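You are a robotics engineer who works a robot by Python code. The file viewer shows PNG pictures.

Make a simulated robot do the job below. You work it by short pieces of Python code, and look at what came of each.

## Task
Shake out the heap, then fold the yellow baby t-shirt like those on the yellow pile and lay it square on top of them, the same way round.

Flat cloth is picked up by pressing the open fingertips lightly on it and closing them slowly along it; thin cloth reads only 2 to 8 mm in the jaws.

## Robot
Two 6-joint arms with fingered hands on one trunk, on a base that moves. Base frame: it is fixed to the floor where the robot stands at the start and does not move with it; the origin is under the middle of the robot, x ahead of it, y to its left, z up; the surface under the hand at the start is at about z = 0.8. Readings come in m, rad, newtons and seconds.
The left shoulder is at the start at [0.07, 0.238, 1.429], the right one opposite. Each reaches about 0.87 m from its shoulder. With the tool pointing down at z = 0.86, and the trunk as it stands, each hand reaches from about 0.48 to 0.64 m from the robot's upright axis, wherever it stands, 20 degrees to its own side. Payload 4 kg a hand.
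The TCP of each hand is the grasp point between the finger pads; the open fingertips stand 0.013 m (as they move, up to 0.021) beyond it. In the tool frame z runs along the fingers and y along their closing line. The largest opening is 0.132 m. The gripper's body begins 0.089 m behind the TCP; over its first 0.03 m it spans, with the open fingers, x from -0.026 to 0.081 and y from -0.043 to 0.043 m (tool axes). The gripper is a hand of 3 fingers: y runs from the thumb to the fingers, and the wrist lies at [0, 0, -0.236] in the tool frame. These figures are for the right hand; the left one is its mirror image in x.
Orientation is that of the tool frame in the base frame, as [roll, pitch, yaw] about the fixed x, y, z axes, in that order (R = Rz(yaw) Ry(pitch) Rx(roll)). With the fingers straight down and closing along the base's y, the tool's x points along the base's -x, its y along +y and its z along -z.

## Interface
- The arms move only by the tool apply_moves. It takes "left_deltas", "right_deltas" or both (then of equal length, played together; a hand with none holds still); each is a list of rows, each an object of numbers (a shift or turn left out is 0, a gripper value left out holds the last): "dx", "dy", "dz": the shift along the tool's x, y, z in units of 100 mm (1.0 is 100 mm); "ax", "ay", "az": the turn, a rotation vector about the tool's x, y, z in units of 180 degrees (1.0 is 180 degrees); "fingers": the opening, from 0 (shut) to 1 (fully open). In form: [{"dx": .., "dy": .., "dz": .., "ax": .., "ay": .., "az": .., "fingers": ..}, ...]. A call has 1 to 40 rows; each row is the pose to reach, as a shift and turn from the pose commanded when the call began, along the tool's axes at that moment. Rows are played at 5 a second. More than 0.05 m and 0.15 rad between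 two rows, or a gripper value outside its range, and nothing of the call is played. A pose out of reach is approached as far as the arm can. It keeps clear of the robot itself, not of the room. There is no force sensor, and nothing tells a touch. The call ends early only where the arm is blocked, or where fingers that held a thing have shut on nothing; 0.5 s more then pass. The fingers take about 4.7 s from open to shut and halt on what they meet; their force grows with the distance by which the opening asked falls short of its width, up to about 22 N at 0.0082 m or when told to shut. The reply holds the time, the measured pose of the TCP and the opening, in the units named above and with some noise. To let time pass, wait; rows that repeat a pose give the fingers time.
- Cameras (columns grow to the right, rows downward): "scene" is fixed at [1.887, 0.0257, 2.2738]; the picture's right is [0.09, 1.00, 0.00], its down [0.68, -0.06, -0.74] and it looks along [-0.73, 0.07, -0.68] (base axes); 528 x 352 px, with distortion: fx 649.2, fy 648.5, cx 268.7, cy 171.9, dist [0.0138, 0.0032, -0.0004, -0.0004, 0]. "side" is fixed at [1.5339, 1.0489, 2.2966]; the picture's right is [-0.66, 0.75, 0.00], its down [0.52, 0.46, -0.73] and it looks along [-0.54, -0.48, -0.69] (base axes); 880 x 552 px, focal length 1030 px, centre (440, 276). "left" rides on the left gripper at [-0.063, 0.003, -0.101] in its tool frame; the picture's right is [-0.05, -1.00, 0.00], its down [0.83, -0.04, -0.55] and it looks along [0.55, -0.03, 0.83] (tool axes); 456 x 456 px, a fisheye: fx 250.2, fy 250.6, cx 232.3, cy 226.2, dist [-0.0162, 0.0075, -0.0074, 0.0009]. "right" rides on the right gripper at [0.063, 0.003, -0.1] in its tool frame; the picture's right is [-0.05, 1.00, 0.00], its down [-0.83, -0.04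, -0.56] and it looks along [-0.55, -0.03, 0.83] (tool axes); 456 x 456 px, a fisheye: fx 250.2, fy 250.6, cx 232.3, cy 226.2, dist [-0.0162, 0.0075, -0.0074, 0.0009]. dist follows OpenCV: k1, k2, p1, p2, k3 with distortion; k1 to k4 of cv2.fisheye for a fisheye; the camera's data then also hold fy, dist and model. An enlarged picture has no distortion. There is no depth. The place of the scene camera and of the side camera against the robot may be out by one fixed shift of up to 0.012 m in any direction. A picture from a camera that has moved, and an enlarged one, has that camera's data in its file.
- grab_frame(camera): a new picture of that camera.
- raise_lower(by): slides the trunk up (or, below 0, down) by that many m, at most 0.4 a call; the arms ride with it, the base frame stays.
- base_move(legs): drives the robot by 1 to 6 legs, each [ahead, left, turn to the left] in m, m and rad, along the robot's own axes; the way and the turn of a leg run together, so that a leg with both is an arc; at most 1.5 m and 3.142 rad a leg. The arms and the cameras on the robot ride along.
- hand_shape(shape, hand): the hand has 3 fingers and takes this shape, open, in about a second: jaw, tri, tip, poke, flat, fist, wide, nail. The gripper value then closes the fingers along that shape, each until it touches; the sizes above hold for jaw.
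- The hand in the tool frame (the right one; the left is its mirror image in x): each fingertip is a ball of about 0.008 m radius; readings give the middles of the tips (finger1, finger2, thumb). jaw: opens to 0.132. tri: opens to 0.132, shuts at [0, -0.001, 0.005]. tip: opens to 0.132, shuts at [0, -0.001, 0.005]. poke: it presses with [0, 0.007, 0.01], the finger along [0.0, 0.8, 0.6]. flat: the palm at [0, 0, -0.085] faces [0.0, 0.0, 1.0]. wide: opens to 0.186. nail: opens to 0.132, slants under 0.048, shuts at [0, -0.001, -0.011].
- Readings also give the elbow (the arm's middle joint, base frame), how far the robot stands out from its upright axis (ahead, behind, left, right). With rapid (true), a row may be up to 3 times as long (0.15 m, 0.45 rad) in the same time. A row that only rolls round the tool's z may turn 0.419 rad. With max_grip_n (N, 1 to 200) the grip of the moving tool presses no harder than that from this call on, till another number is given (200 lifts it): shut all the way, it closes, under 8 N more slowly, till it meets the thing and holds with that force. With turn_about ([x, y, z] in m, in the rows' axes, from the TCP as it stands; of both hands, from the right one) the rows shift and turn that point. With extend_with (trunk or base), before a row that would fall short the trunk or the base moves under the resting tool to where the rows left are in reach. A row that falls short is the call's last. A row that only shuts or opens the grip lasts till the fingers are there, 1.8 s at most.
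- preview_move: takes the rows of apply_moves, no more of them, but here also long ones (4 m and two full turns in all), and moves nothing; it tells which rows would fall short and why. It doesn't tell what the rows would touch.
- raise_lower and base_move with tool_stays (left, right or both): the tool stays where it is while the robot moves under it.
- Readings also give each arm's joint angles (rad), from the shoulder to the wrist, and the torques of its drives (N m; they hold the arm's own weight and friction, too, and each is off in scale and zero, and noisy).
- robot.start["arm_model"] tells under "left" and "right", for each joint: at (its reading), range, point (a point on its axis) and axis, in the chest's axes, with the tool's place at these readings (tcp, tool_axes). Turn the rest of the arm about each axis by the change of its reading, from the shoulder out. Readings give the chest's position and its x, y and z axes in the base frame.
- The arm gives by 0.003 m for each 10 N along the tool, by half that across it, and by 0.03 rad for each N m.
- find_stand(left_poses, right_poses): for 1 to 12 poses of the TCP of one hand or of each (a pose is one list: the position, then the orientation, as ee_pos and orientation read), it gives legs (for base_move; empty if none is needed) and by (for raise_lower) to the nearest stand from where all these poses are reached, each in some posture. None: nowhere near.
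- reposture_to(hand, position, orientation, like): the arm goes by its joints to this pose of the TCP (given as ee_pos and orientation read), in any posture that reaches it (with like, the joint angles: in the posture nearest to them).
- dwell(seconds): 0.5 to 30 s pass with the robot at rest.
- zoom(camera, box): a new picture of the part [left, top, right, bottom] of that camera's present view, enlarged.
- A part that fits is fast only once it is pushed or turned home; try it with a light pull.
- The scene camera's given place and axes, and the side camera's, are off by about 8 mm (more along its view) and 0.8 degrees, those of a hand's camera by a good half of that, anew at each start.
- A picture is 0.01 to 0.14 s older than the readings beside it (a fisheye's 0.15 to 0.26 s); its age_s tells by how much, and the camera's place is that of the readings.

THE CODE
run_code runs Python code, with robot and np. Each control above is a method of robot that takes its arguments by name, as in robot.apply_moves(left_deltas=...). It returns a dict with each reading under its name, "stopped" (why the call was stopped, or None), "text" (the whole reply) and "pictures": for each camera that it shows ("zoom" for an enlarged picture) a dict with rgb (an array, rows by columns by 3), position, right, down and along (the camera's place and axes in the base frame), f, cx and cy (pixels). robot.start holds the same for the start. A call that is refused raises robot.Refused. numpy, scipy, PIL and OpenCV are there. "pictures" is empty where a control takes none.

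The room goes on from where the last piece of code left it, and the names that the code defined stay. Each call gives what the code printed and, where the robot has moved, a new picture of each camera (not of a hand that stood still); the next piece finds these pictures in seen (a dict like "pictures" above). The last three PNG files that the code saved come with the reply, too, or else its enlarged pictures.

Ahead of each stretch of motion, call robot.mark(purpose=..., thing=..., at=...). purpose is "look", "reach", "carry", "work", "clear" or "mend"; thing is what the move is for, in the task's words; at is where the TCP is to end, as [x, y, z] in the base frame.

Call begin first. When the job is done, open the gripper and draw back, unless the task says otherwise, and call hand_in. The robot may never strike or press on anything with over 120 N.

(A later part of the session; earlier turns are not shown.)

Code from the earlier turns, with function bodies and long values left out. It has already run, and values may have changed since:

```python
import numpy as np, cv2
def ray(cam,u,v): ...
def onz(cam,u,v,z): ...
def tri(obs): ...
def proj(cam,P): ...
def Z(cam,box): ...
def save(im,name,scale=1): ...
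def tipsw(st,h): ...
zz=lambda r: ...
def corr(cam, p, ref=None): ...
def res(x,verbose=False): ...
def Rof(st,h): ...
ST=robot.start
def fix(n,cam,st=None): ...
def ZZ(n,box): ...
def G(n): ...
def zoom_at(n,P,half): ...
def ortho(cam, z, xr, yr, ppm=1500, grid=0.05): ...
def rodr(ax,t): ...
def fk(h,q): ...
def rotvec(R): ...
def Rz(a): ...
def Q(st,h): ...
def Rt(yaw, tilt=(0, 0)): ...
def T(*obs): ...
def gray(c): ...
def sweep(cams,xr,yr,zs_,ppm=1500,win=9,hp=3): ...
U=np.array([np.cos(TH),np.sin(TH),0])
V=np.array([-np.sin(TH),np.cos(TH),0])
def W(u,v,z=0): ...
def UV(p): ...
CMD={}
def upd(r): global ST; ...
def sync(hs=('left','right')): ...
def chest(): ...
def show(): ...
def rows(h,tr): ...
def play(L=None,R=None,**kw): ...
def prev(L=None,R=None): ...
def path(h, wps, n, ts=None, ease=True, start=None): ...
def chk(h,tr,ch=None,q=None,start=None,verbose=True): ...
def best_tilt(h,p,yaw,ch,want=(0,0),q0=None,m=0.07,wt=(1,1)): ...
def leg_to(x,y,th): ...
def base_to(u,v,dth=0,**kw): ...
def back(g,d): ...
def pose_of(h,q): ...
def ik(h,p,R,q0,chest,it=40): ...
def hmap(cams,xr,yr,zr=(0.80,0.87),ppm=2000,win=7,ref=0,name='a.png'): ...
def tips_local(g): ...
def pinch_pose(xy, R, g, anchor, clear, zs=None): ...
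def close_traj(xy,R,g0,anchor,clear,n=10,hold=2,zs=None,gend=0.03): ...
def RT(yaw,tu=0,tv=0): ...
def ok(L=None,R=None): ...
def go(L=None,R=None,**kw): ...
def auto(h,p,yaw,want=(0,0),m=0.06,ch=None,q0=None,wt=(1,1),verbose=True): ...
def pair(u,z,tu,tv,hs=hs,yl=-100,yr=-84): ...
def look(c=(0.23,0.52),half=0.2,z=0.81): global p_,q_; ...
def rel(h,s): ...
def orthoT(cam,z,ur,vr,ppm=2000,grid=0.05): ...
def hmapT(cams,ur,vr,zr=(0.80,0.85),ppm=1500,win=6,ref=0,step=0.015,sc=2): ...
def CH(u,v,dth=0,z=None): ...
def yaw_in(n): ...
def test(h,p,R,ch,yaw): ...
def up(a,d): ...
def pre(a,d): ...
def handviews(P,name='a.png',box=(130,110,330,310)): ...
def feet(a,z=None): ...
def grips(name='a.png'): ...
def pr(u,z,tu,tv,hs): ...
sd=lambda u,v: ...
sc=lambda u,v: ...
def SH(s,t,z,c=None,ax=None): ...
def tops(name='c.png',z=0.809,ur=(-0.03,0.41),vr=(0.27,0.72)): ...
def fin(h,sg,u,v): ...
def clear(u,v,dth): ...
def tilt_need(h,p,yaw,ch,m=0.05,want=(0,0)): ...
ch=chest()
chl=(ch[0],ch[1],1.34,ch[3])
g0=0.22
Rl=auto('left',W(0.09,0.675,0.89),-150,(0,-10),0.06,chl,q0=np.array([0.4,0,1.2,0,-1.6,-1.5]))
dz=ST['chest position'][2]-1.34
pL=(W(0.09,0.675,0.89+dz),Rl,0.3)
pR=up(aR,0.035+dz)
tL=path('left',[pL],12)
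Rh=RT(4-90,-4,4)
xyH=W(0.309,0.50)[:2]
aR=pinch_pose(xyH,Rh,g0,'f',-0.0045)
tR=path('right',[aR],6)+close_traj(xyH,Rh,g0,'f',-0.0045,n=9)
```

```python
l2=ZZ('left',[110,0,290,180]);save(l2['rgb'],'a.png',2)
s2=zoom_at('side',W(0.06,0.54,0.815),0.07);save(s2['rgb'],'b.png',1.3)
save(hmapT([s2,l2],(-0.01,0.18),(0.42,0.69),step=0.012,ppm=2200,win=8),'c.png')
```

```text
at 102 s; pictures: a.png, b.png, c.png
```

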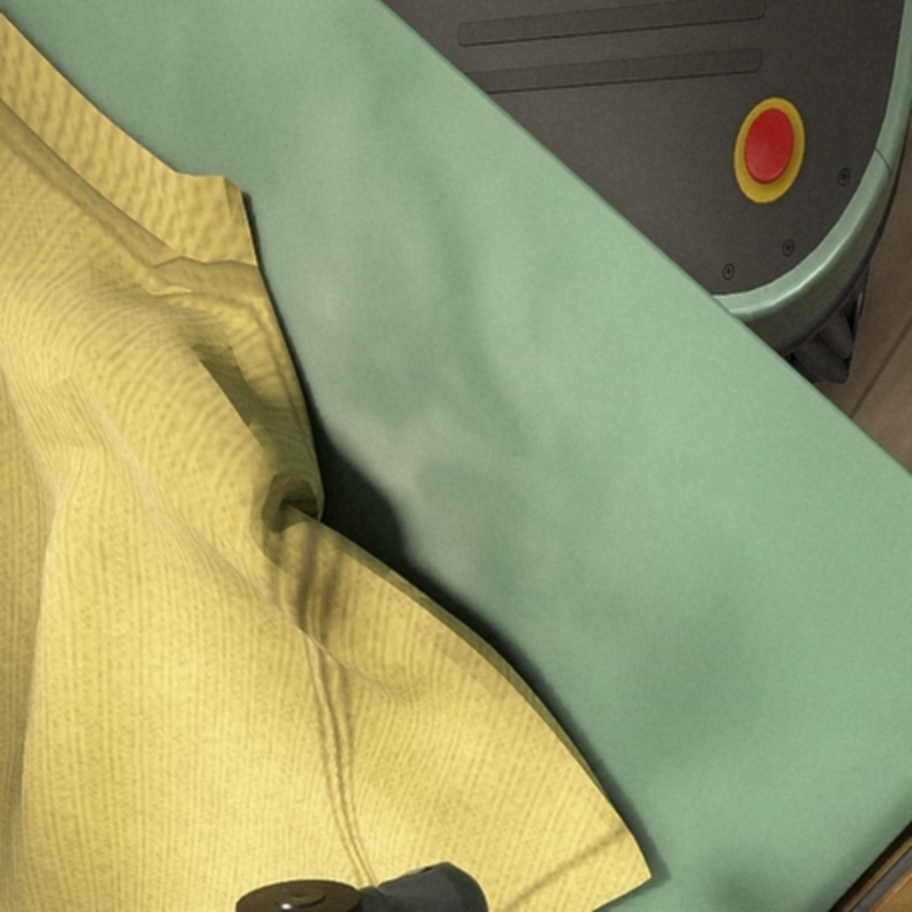

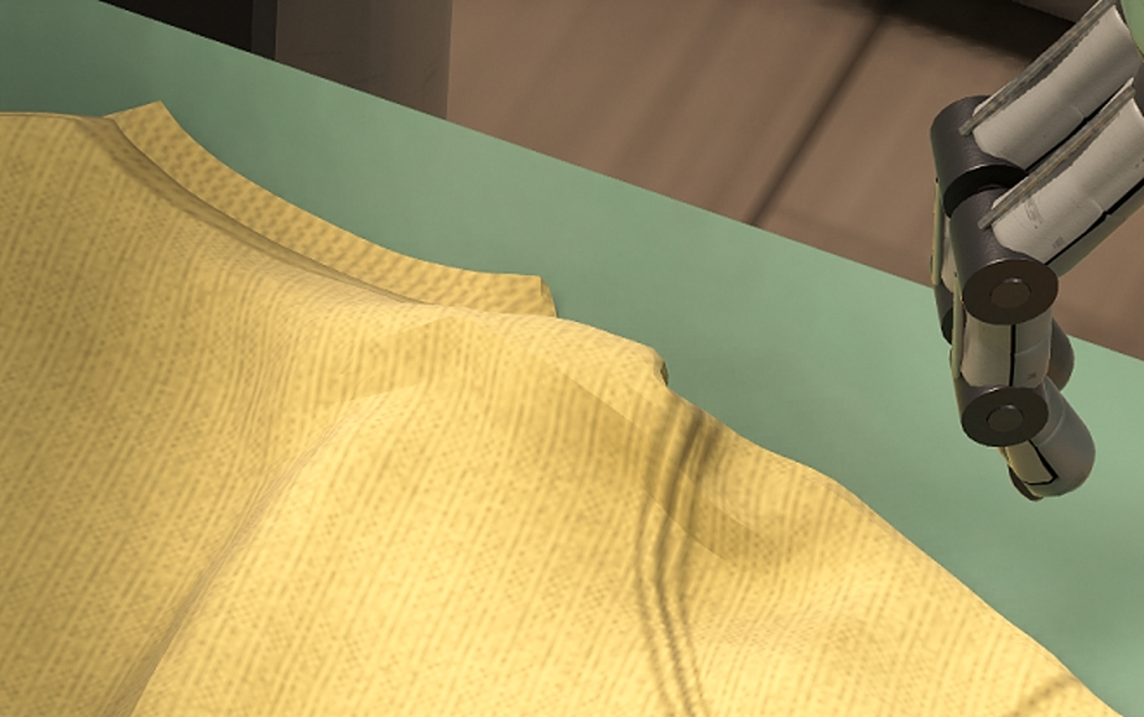

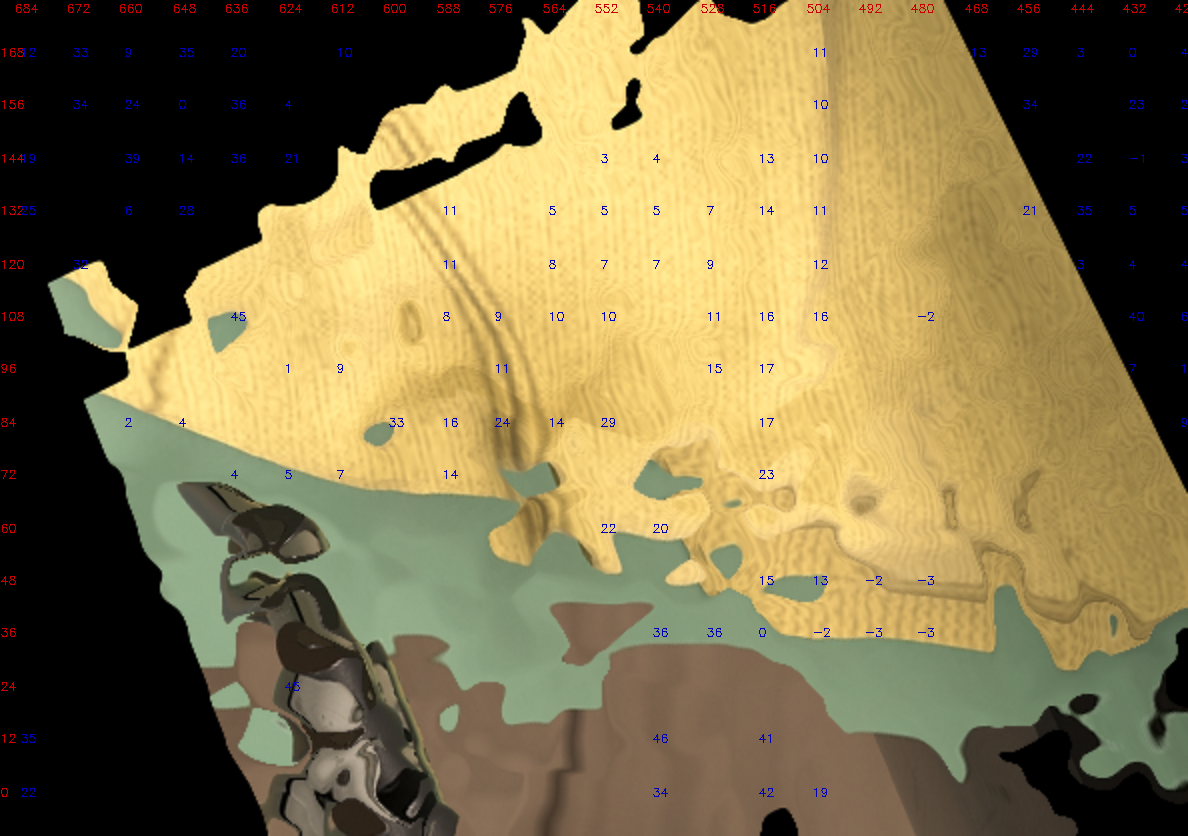

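```python
robot.mark(purpose='reach',thing='yellow baby t-shirt: left hem corner',at=W(0.31,0.615,0.815).tolist())
p0,R0=CMD['right'];y=R0[:,1]
a=(p0+[0,0,-0.002]+0.002*U,R0,0.0);b=(a[0]+0.014*y,R0,0.2)
t=path('right',[a],1)+path('right',[b],5,start=a,ease=False)+[b]
c=(b[0]+[0,0,0.04]+0.005*U,R0,0.26);e=(W(0.325,0.595,0.885),RT(4,0,17),0.3)
t+=path('right',[c,e],17,start=b,ts=[0.25,1])
go(None,t);look((0.19,0.49),0.19);tops()
```

```text
right n 24 step 0.012 rot 0.160 dq 0.16 margin 0.03 (23, 1) err 0.0002 bad [] q [ 0.7  -0.26  0.9   0.02 -1.43 -0.94]
Traceback (most recent call last):
  File "code52", line 8, in <module>
    go(None,t);look((0.19,0.49),0.19);tops()
    ~~^^^^^^^^
  File "code23", line 12, in go
    r=play(L,R,**kw);show();return r
  File "code10", line 33, in play
    r=upd(robot.apply_moves(**{h+'_deltas':rows(h,t[i:i+40]) for h,t in tr.items()},**kw))
          ~~~~~~~~~~~~~~~~~^^^^^^^^^^^^^^^^^^^^^^^^^^^^^^^^^^^^^^^^^^^^^^^^^^^^^^^^^^^^^^
Refused: row 14 steps farther than a row can; nothing moved
at 102 s; pictures: scene, side
```

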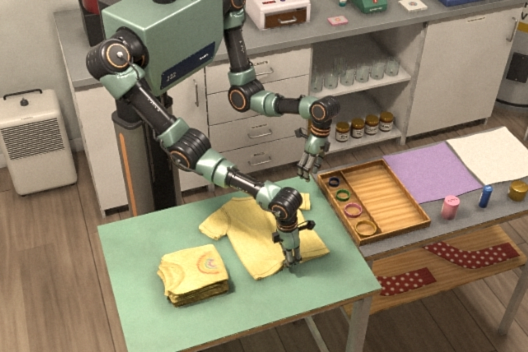

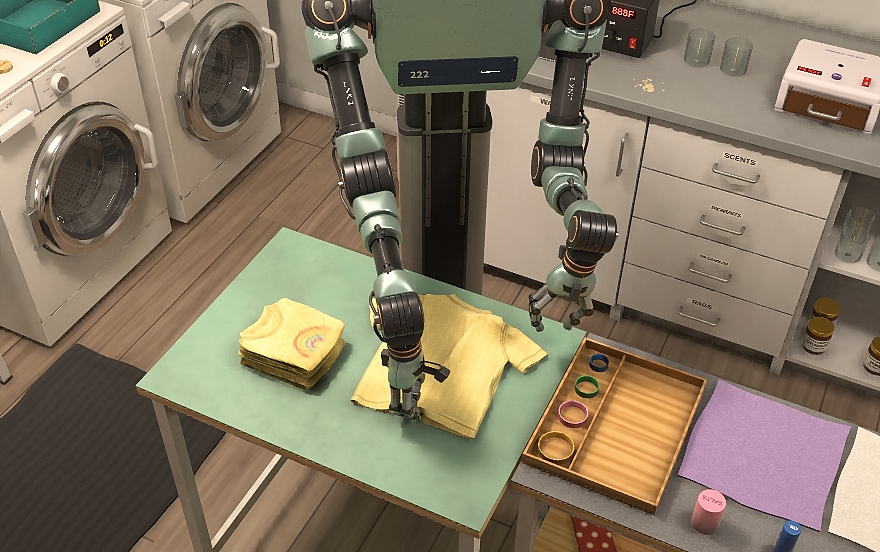

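```python
t=path('right',[a],1)+path('right',[b],5,start=a,ease=False)+[b]
t+=path('right',[c,e],20,start=b,ts=[0.22,1])
go(None,t);look((0.19,0.49),0.19);tops()
```

```text
right n 27 step 0.010 rot 0.130 dq 0.13 margin 0.03 (26, 1) err 0.0002 bad [] q [ 0.7  -0.26  0.9   0.02 -1.43 -0.94]
left [0.3637 0.3166 0.8906] uv [0.0882 0.6759 0.8906] err mm [ 0.   0.1 -0.8] rot 0.0 w 0.0392 q [ 0.26 -0.12  1.68  0.09 -1.96 -1.53]
right [0.6141 0.301  0.8859] uv [0.3256 0.5948 0.8859] err mm [ 0.6 -0.1  0.9] rot 0.3 w 0.0376 q [ 0.69 -0.26  0.93  0.03 -1.44 -0.94]
t 107.9 base [0.1531, -0.1413, 0.82] [-0.2358  0.2898] chest z 1.3403
at 108 s; pictures: scene, right, side, a.png, b.png, c.png
```

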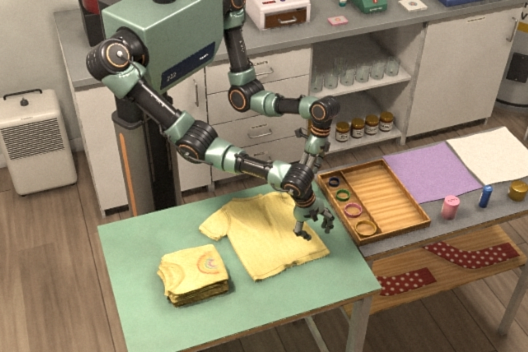

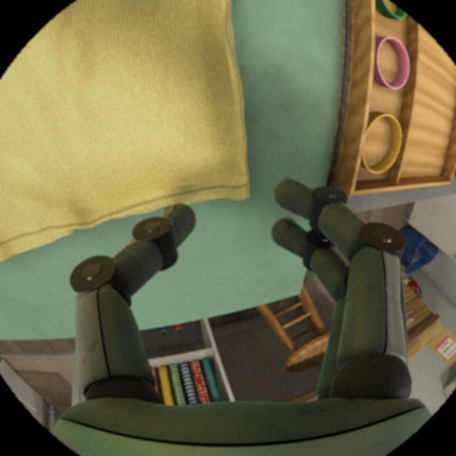

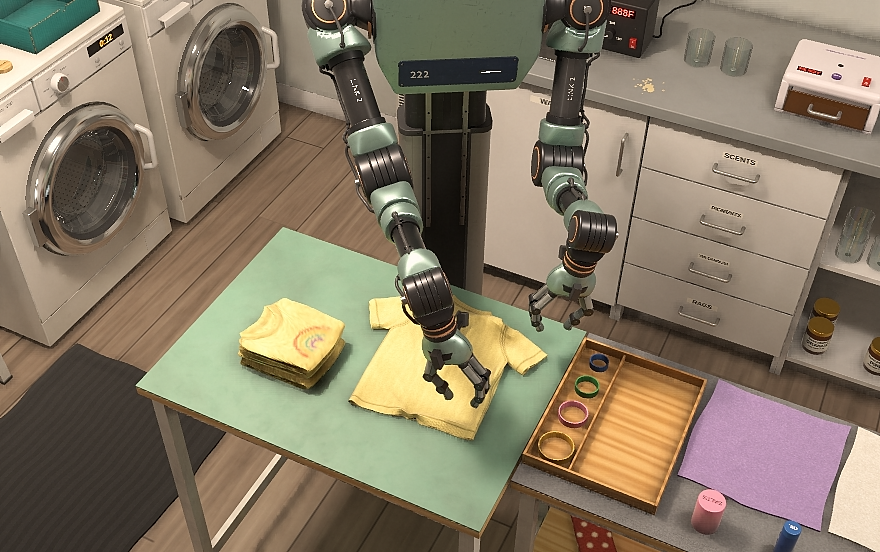

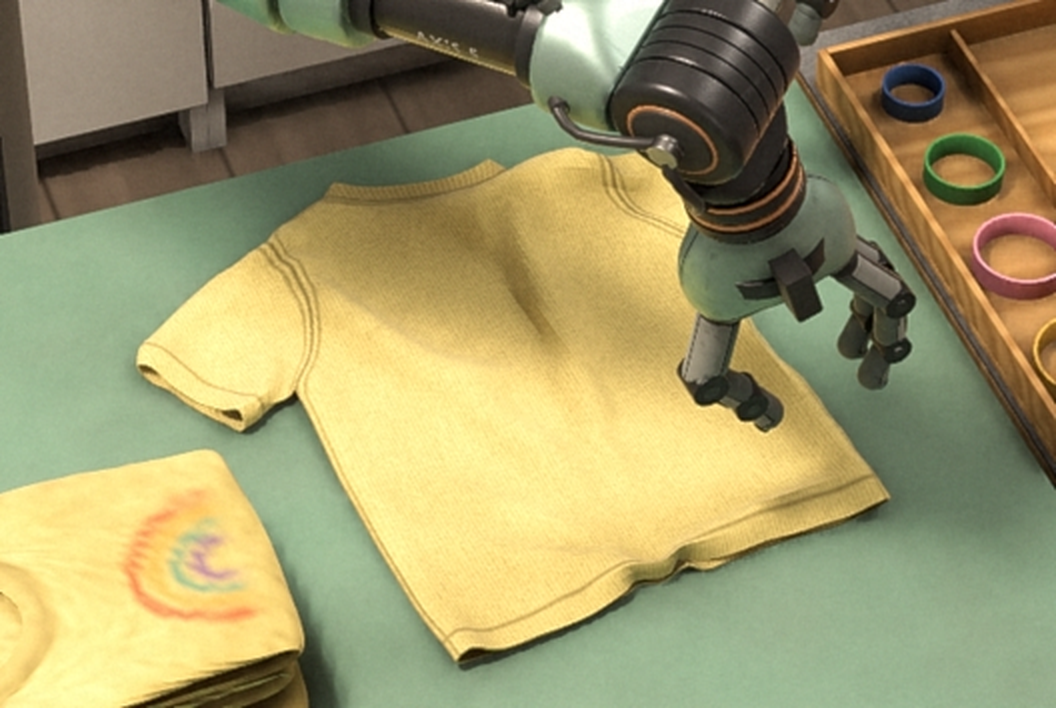

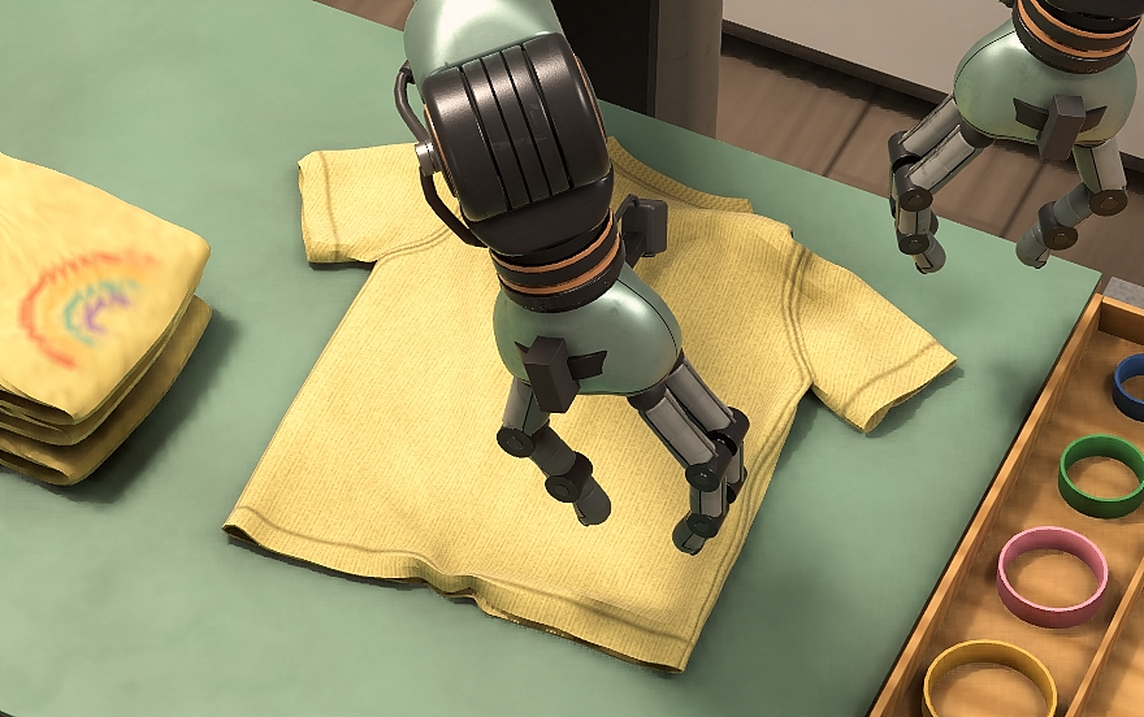

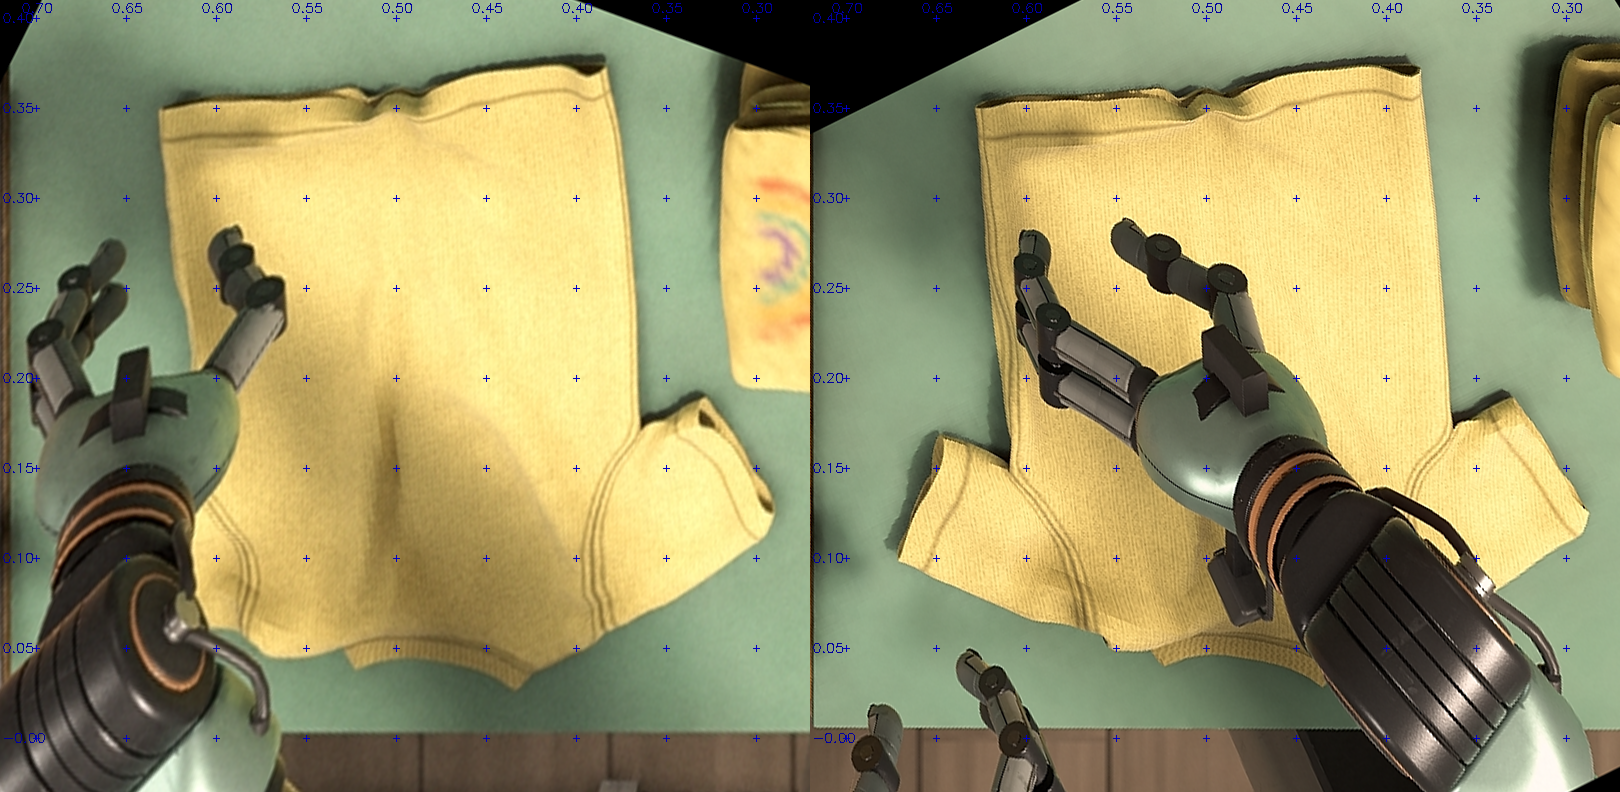

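```python
sd=lambda u,v:(q_,u/1.3,v/1.3); sc=lambda u,v:(p_,u/2,v/2)
Rr=Rof(ST,'right');pr_=np.array(ST['right_ee_pos'])
for n,a_,b_ in[('th distal',(563,489),(748,412)),('th mid',(514,442),(705,390)),('th tip',(594,508),(768,412)),('f distal',(706,526),(899,351)),('f mid',(703,476),(901,305)),('f tip',(689,538),(873,372))]:
    P,e=T(sd(*a_),sc(*b_));print(n,Rr.T@(P-pr_),e)
print(ST['right_fingertips'])
print('tray',UV(T(sd(1103,294),sc(817,48))[0]),UV(onz(q_,868/1.3,716/1.3,0.829)))
l2=ZZ('left',[130,30,300,200]);r2=ZZ('right',[130,60,320,250])
save(np.hstack([orthoT(l2,0.809,(0.03,0.2),(0.55,0.72),4000,0.01),orthoT(r2,0.812,(0.22,0.39),(0.53,0.70),4000,0.01)]),'a.png')
s5=zoom_at('side',W(0.32,0.61,0.81),0.05);c5=zoom_at('scene',W(0.32,0.61,0.81),0.06)
save(np.vstack([s5['rgb'],cv2.resize(c5['rgb'],(880,590),interpolation=cv2.INTER_CUBIC)]),'b.png')
```

```text
th distal [-0.0051 -0.0388 -0.0136] [0.9 0.9]
th mid [-0.0058 -0.0552 -0.0455] [0.4 0.4]
th tip [-0.0002 -0.0283  0.0019] [0.4 0.4]
f distal [-0.0177  0.0422 -0.0119] [0.5 0.5]
f mid [-0.0191  0.0502 -0.0464] [0.8 0.8]
f tip [-0.0117  0.0275  0.0024] [0.6 0.6]
[[0.0119, 0.0278, 0.0053], [-0.0117, 0.0272, 0.0066], [0.0002, -0.0284, 0.0043]]
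tray [0.0355 0.7281 0.8264] [0.3495 0.7248 0.829 ]
at 108 s; pictures: a.png, b.png
```

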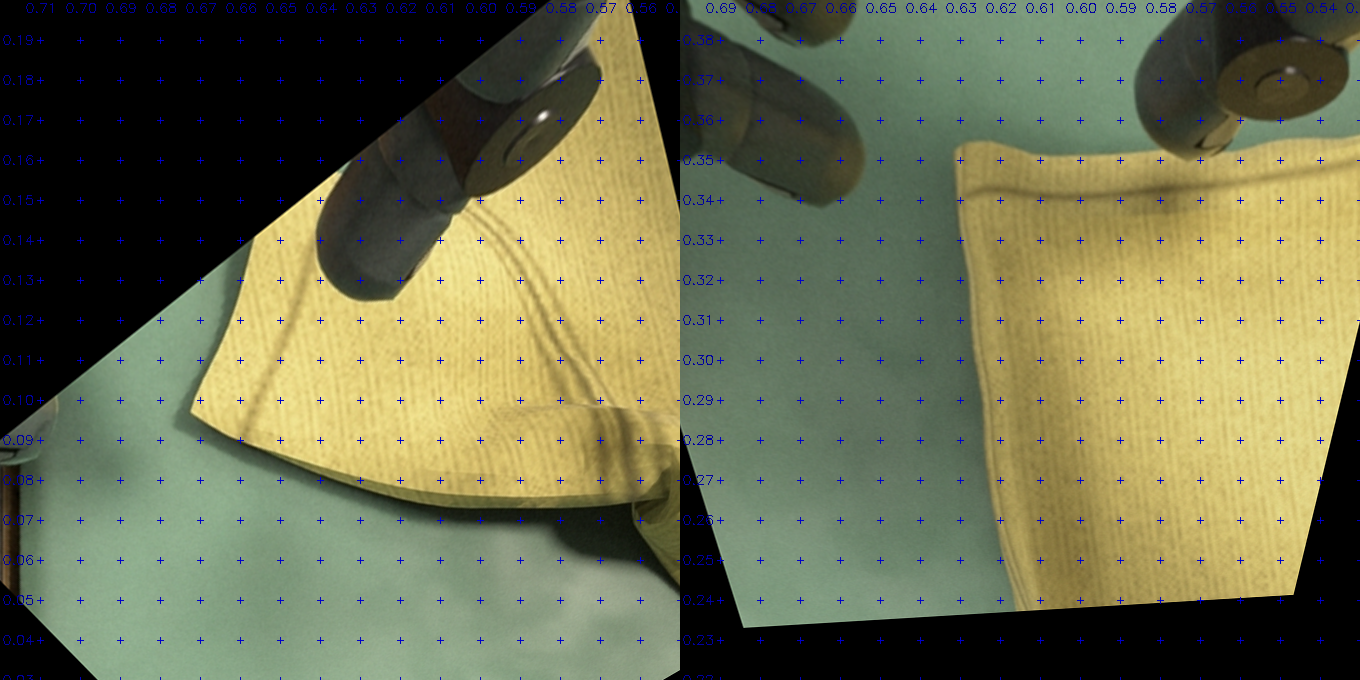

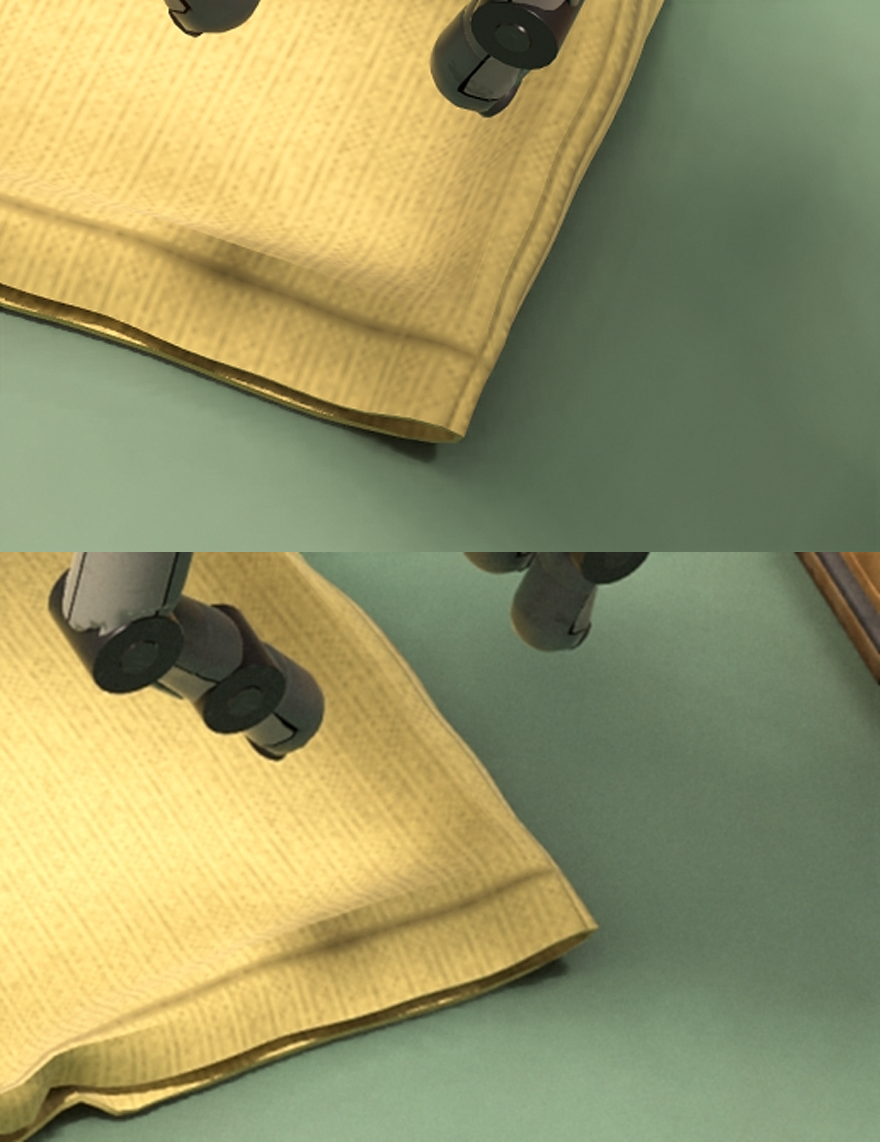

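```python
C0=(0.034,0.478);AX=5.0
gh=(0.327,0.622);gs=(0.112,0.660)
for cz in(1.34,1.29,1.25):
  for du,dv in[(0,0),(0,0.03),(0.02,0.04),(0.0,0.06)]:
    ch=CH(-0.2358+du,0.2898+dv,31.7,cz)
    print(cz,du,dv,'clr %.2f'%clear(-0.2358+du,0.2898+dv,31.7),'L',tilt_need('left',W(*gs,0.816),-185,ch,0.04)[0],'R',tilt_need('right',W(*gh,0.814),4,ch,0.04)[0])
print('end')
pe_s=SH(0.095,-0.02,0.84);pe_h=SH(0.305,0.04,0.83);print(UV(pe_s),UV(pe_h))
for cz in(1.34,1.29):
  for u,v,d in[(-0.24,0.22,31.7),(-0.24,0.18,31.7),(-0.27,0.18,31.7),(-0.27,0.21,26),(-0.22,0.2,36)]:
    ch=CH(u,v,d,cz);print(cz,u,v,d,'clr %.3f'%clear(u,v,d),'L',tilt_need('left',pe_s,-165,ch)[0],'R',tilt_need('right',pe_h,4,ch)[0])
```

```text
1.34 0 0 clr 0.12 L [  4. -11.] R [ 7. 16.]
1.34 0 0.03 clr 0.15 L [  5. -18.] R [6. 8.]
1.34 0.02 0.04 clr 0.13 L [  8. -18.] R [1. 5.]
1.34 0.0 0.06 clr 0.14 L [  8. -24.] R [3. 2.]
1.29 0 0 clr 0.12 L [  4. -12.] R [4. 9.]
1.29 0 0.03 clr 0.15 L [  6. -19.] R [3. 3.]
1.29 0.02 0.04 clr 0.13 L [  8. -19.] R [-1. -1.]
1.29 0.0 0.06 clr 0.14 L [  9. -26.] R [0. 0.]
1.25 0 0 clr 0.12 L [  6. -13.] R [1. 7.]
1.25 0 0.03 clr 0.15 L [  8. -20.] R [0. 0.]
1.25 0.02 0.04 clr 0.13 L [ 10. -19.] R [-4. -2.]
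1.25 0.0 0.06 clr 0.14 L [  9. -26.] R [-1. -1.]
end
[0.1304 0.4664 0.84  ] [0.3344 0.5444 0.83  ]
1.34 -0.24 0.22 31.7 clr 0.067 L [-26. -30.] R [ 8. 12.]
1.34 -0.24 0.18 31.7 clr 0.033 L [-17. -28.] R [ 9. 25.]
1.34 -0.27 0.18 31.7 clr 0.049 L [-21. -19.] R [17. 27.]
1.34 -0.27 0.21 26 clr 0.058 L [-17. -27.] R [ 7. 27.]
1.34 -0.22 0.2 36 clr 0.047 L [-23. -34.] R [6. 9.]
1.29 -0.24 0.22 31.7 clr 0.067 L [ 15. -46.] R [4. 7.]
1.29 -0.24 0.18 31.7 clr 0.033 L [  3. -37.] R [ 5. 18.]
1.29 -0.27 0.18 31.7 clr 0.049 L [ -7. -33.] R [13. 19.]
1.29 -0.27 0.21 26 clr 0.058 L [  8. -34.] R [ 7. 26.]
1.29 -0.22 0.2 36 clr 0.047 L [ 24. -44.] R [3. 3.]
at 108 s; pictures: none, as the robot has not moved
```

```python
robot.mark(purpose='reach',thing='yellow baby t-shirt: left sleeve cuff',at=W(0.114,0.663,0.815).tolist())
sync(['left'])
Rl=RT(-185,3,-12);g0=0.26;xyS=W(0.114,0.6735)[:2]
aL=pinch_pose(xyS,Rl,g0,'t',-0.005)
tL=path('left',[up(aL,0.03),aL],12,ts=[0.62,1])+close_traj(xyS,Rl,g0,'t',-0.005,n=10)
go(tL,None);print(ST['left_fingertips'],tipsw(ST,'left')[:,2]);grips()
```

```text
left n 24 step 0.009 rot 0.105 dq 0.11 margin -0.01 (5, 1) err 0.0002 bad [4, 5, 6, 7, 8] q [ 0.31 -0.14  1.34  0.08 -1.71 -2.16]
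left hand would fall short: row 5, 6, 7, 8, 9, 10, 11, 12, 13, 14 (row 5: the arm would meet the robot's body; short by 0.012 m and 0.122 rad; another posture of the arm reaches the last pose; with extend_with the robot looks for a place from which the rows are in reach)
left fingertips at the last pose, as now bent (base frame): [[0.384, 0.281, 0.813], [0.408, 0.285, 0.814], [0.387, 0.338, 0.803]]
NOT PLAYED
[[-0.0124, 0.0277, 0.0049], [0.0123, 0.0281, 0.0042], [0.0003, -0.0292, 0.0032]] [0.8916 0.8917 0.8817]
at 108 s; pictures: scene, side, a.png
```

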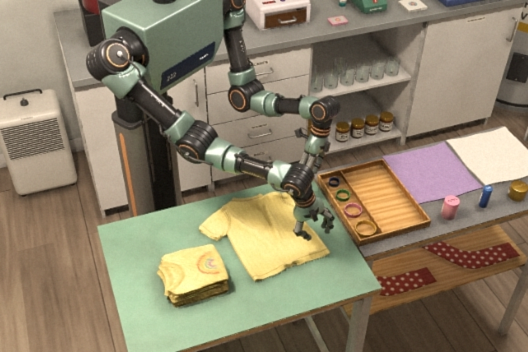

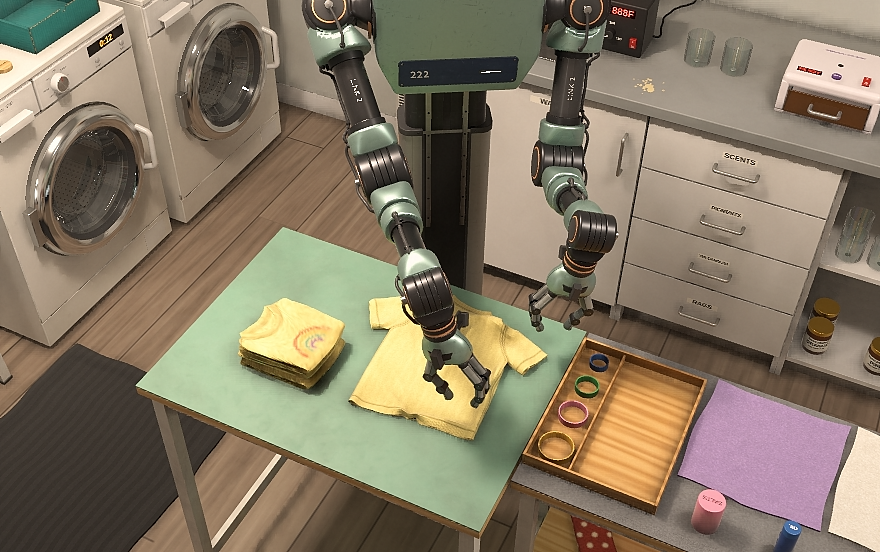

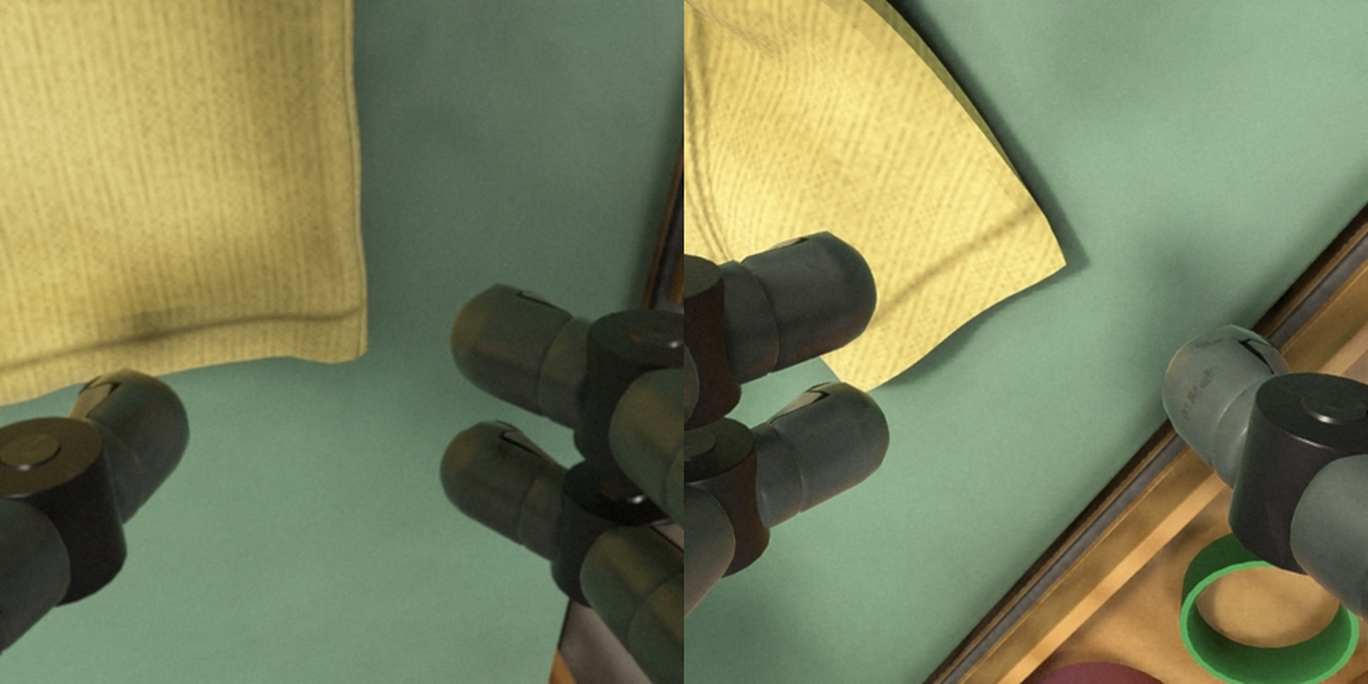

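```python
_ik2=ik
def ik(h,p,R,q0,chest,it=40):
    q,e,mar=_ik2(h,p,R,q0,chest,it)
    if h=='left': mar[1]-=0.012
    return q,e,mar
Rl=RT(-185,7,-13.5)
aL=pinch_pose(xyS,Rl,g0,'t',-0.005);m1=pre(aL,0.03);m1=(m1[0]+0.008*V,m1[1],m1[2])
tL=path('left',[m1,aL],12,ts=[0.62,1])+close_traj(xyS,Rl,g0,'t',-0.005,n=10)
go(tL,None);print(ST['left_fingertips'],tipsw(ST,'left')[:,2]);grips()
```

```text
left n 24 step 0.009 rot 0.107 dq 0.11 margin 0.02 (11, 1) err 0.0002 bad [] q [ 0.27 -0.11  1.39  0.16 -1.67 -2.17]
left [0.3906 0.3111 0.8141] uv [0.1127 0.6635 0.8141] err mm [ 0.4 -0.3  1.1] rot 0.4 w 0.0044 q [ 0.26 -0.11  1.41  0.17 -1.68 -2.17]
right [0.6138 0.3006 0.8853] uv [0.3252 0.5945 0.8853] err mm [ 0.3 -0.5  0.3] rot 0.2 w 0.0376 q [ 0.69 -0.26  0.93  0.03 -1.44 -0.94]
t 113.2 base [0.1531, -0.1413, 0.82] [-0.2358  0.2898] chest z 1.3403
[[-0.0118, 0.0066, 0.0033], [0.0109, 0.006, 0.0026], [-0.0009, -0.0036, 0.0013]] [0.8107 0.8145 0.8119]
at 113 s; pictures: scene, left, side, a.png
```

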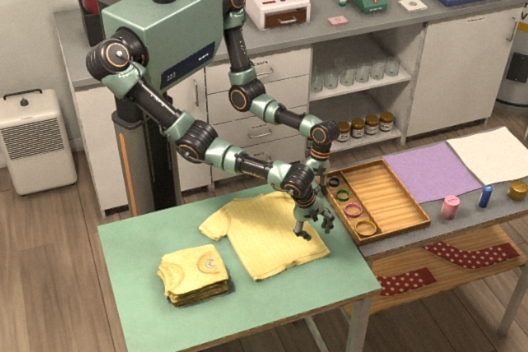

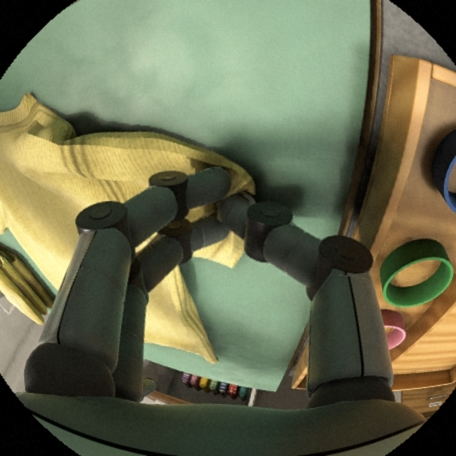

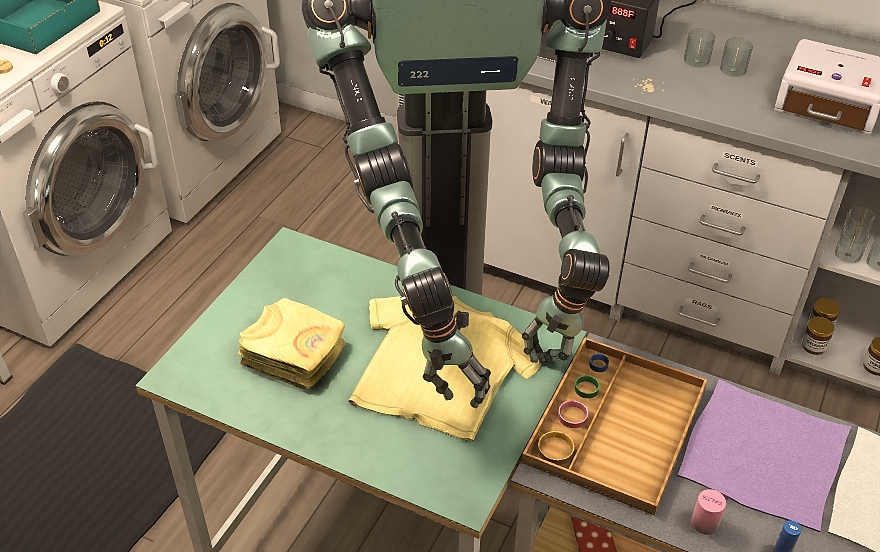

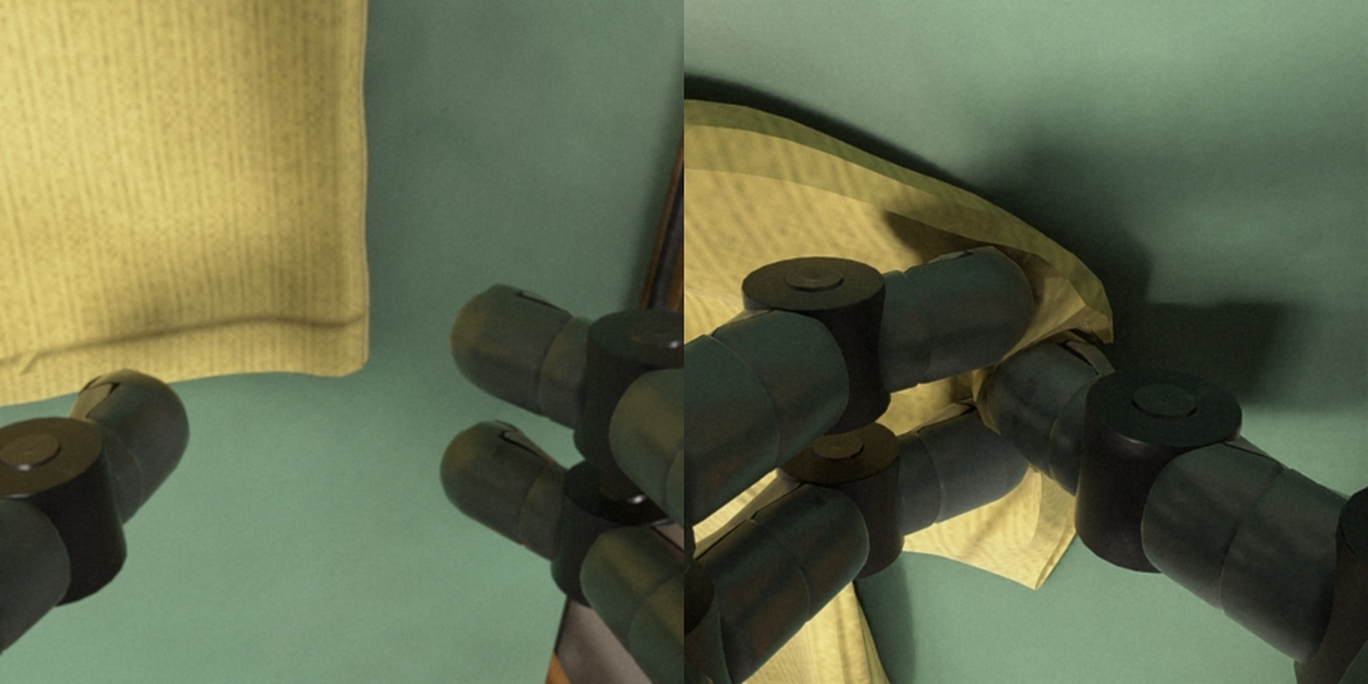

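```python
robot.mark(purpose='reach',thing='yellow baby t-shirt: left hem corner (cuff held)',at=W(0.33,0.625,0.815).tolist())
p0,R0=CMD['left'];R1=RT(-185,10,-22)
go(path('left',[(p0+[0,0,0.016]+0.002*V,R1,None)],4),None)
r=base_to(-0.218,0.328,31.7,tool_stays='left');show()
look((0.19,0.49),0.19);tops()
```

```text
left n 4 step 0.005 rot 0.047 dq 0.07 margin 0.07 (0, 1) err 0.0002 bad [] q [ 0.3  -0.02  1.37  0.4  -1.71 -2.16]
left [0.3897 0.3136 0.8289] uv [0.1125 0.6661 0.8289] err mm [ 0.   0.3 -0.1] rot 0.3 w 0.0008 q [ 0.29 -0.02  1.4   0.4  -1.72 -2.15]
right [0.6138 0.3011 0.8851] uv [0.3253 0.5949 0.8851] err mm [0.3 0.  0.1] rot 0.2 w 0.0376 q [ 0.69 -0.26  0.93  0.02 -1.44 -0.94]
t 114.8 base [0.1531, -0.1413, 0.82] [-0.2358  0.2898] chest z 1.3403
left [0.3901 0.3118 0.8288] uv [0.1124 0.6643 0.8288] err mm [0. 0. 0.] rot 0.0 w 0.0 q [ 0.17 -0.09  1.54  0.34 -1.75 -2.14]
right [0.6209 0.3412 0.8855] uv [0.3428 0.6317 0.8855] err mm [0. 0. 0.] rot 0.0 w 0.0376 q [ 0.69 -0.26  0.93  0.02 -1.44 -0.94]
t 116.5 base [0.1557, -0.0997, 0.815] [-0.2223  0.3292] chest z 1.3403
at 116 s; pictures: scene, right, left, side, a.png, b.png, c.png
```

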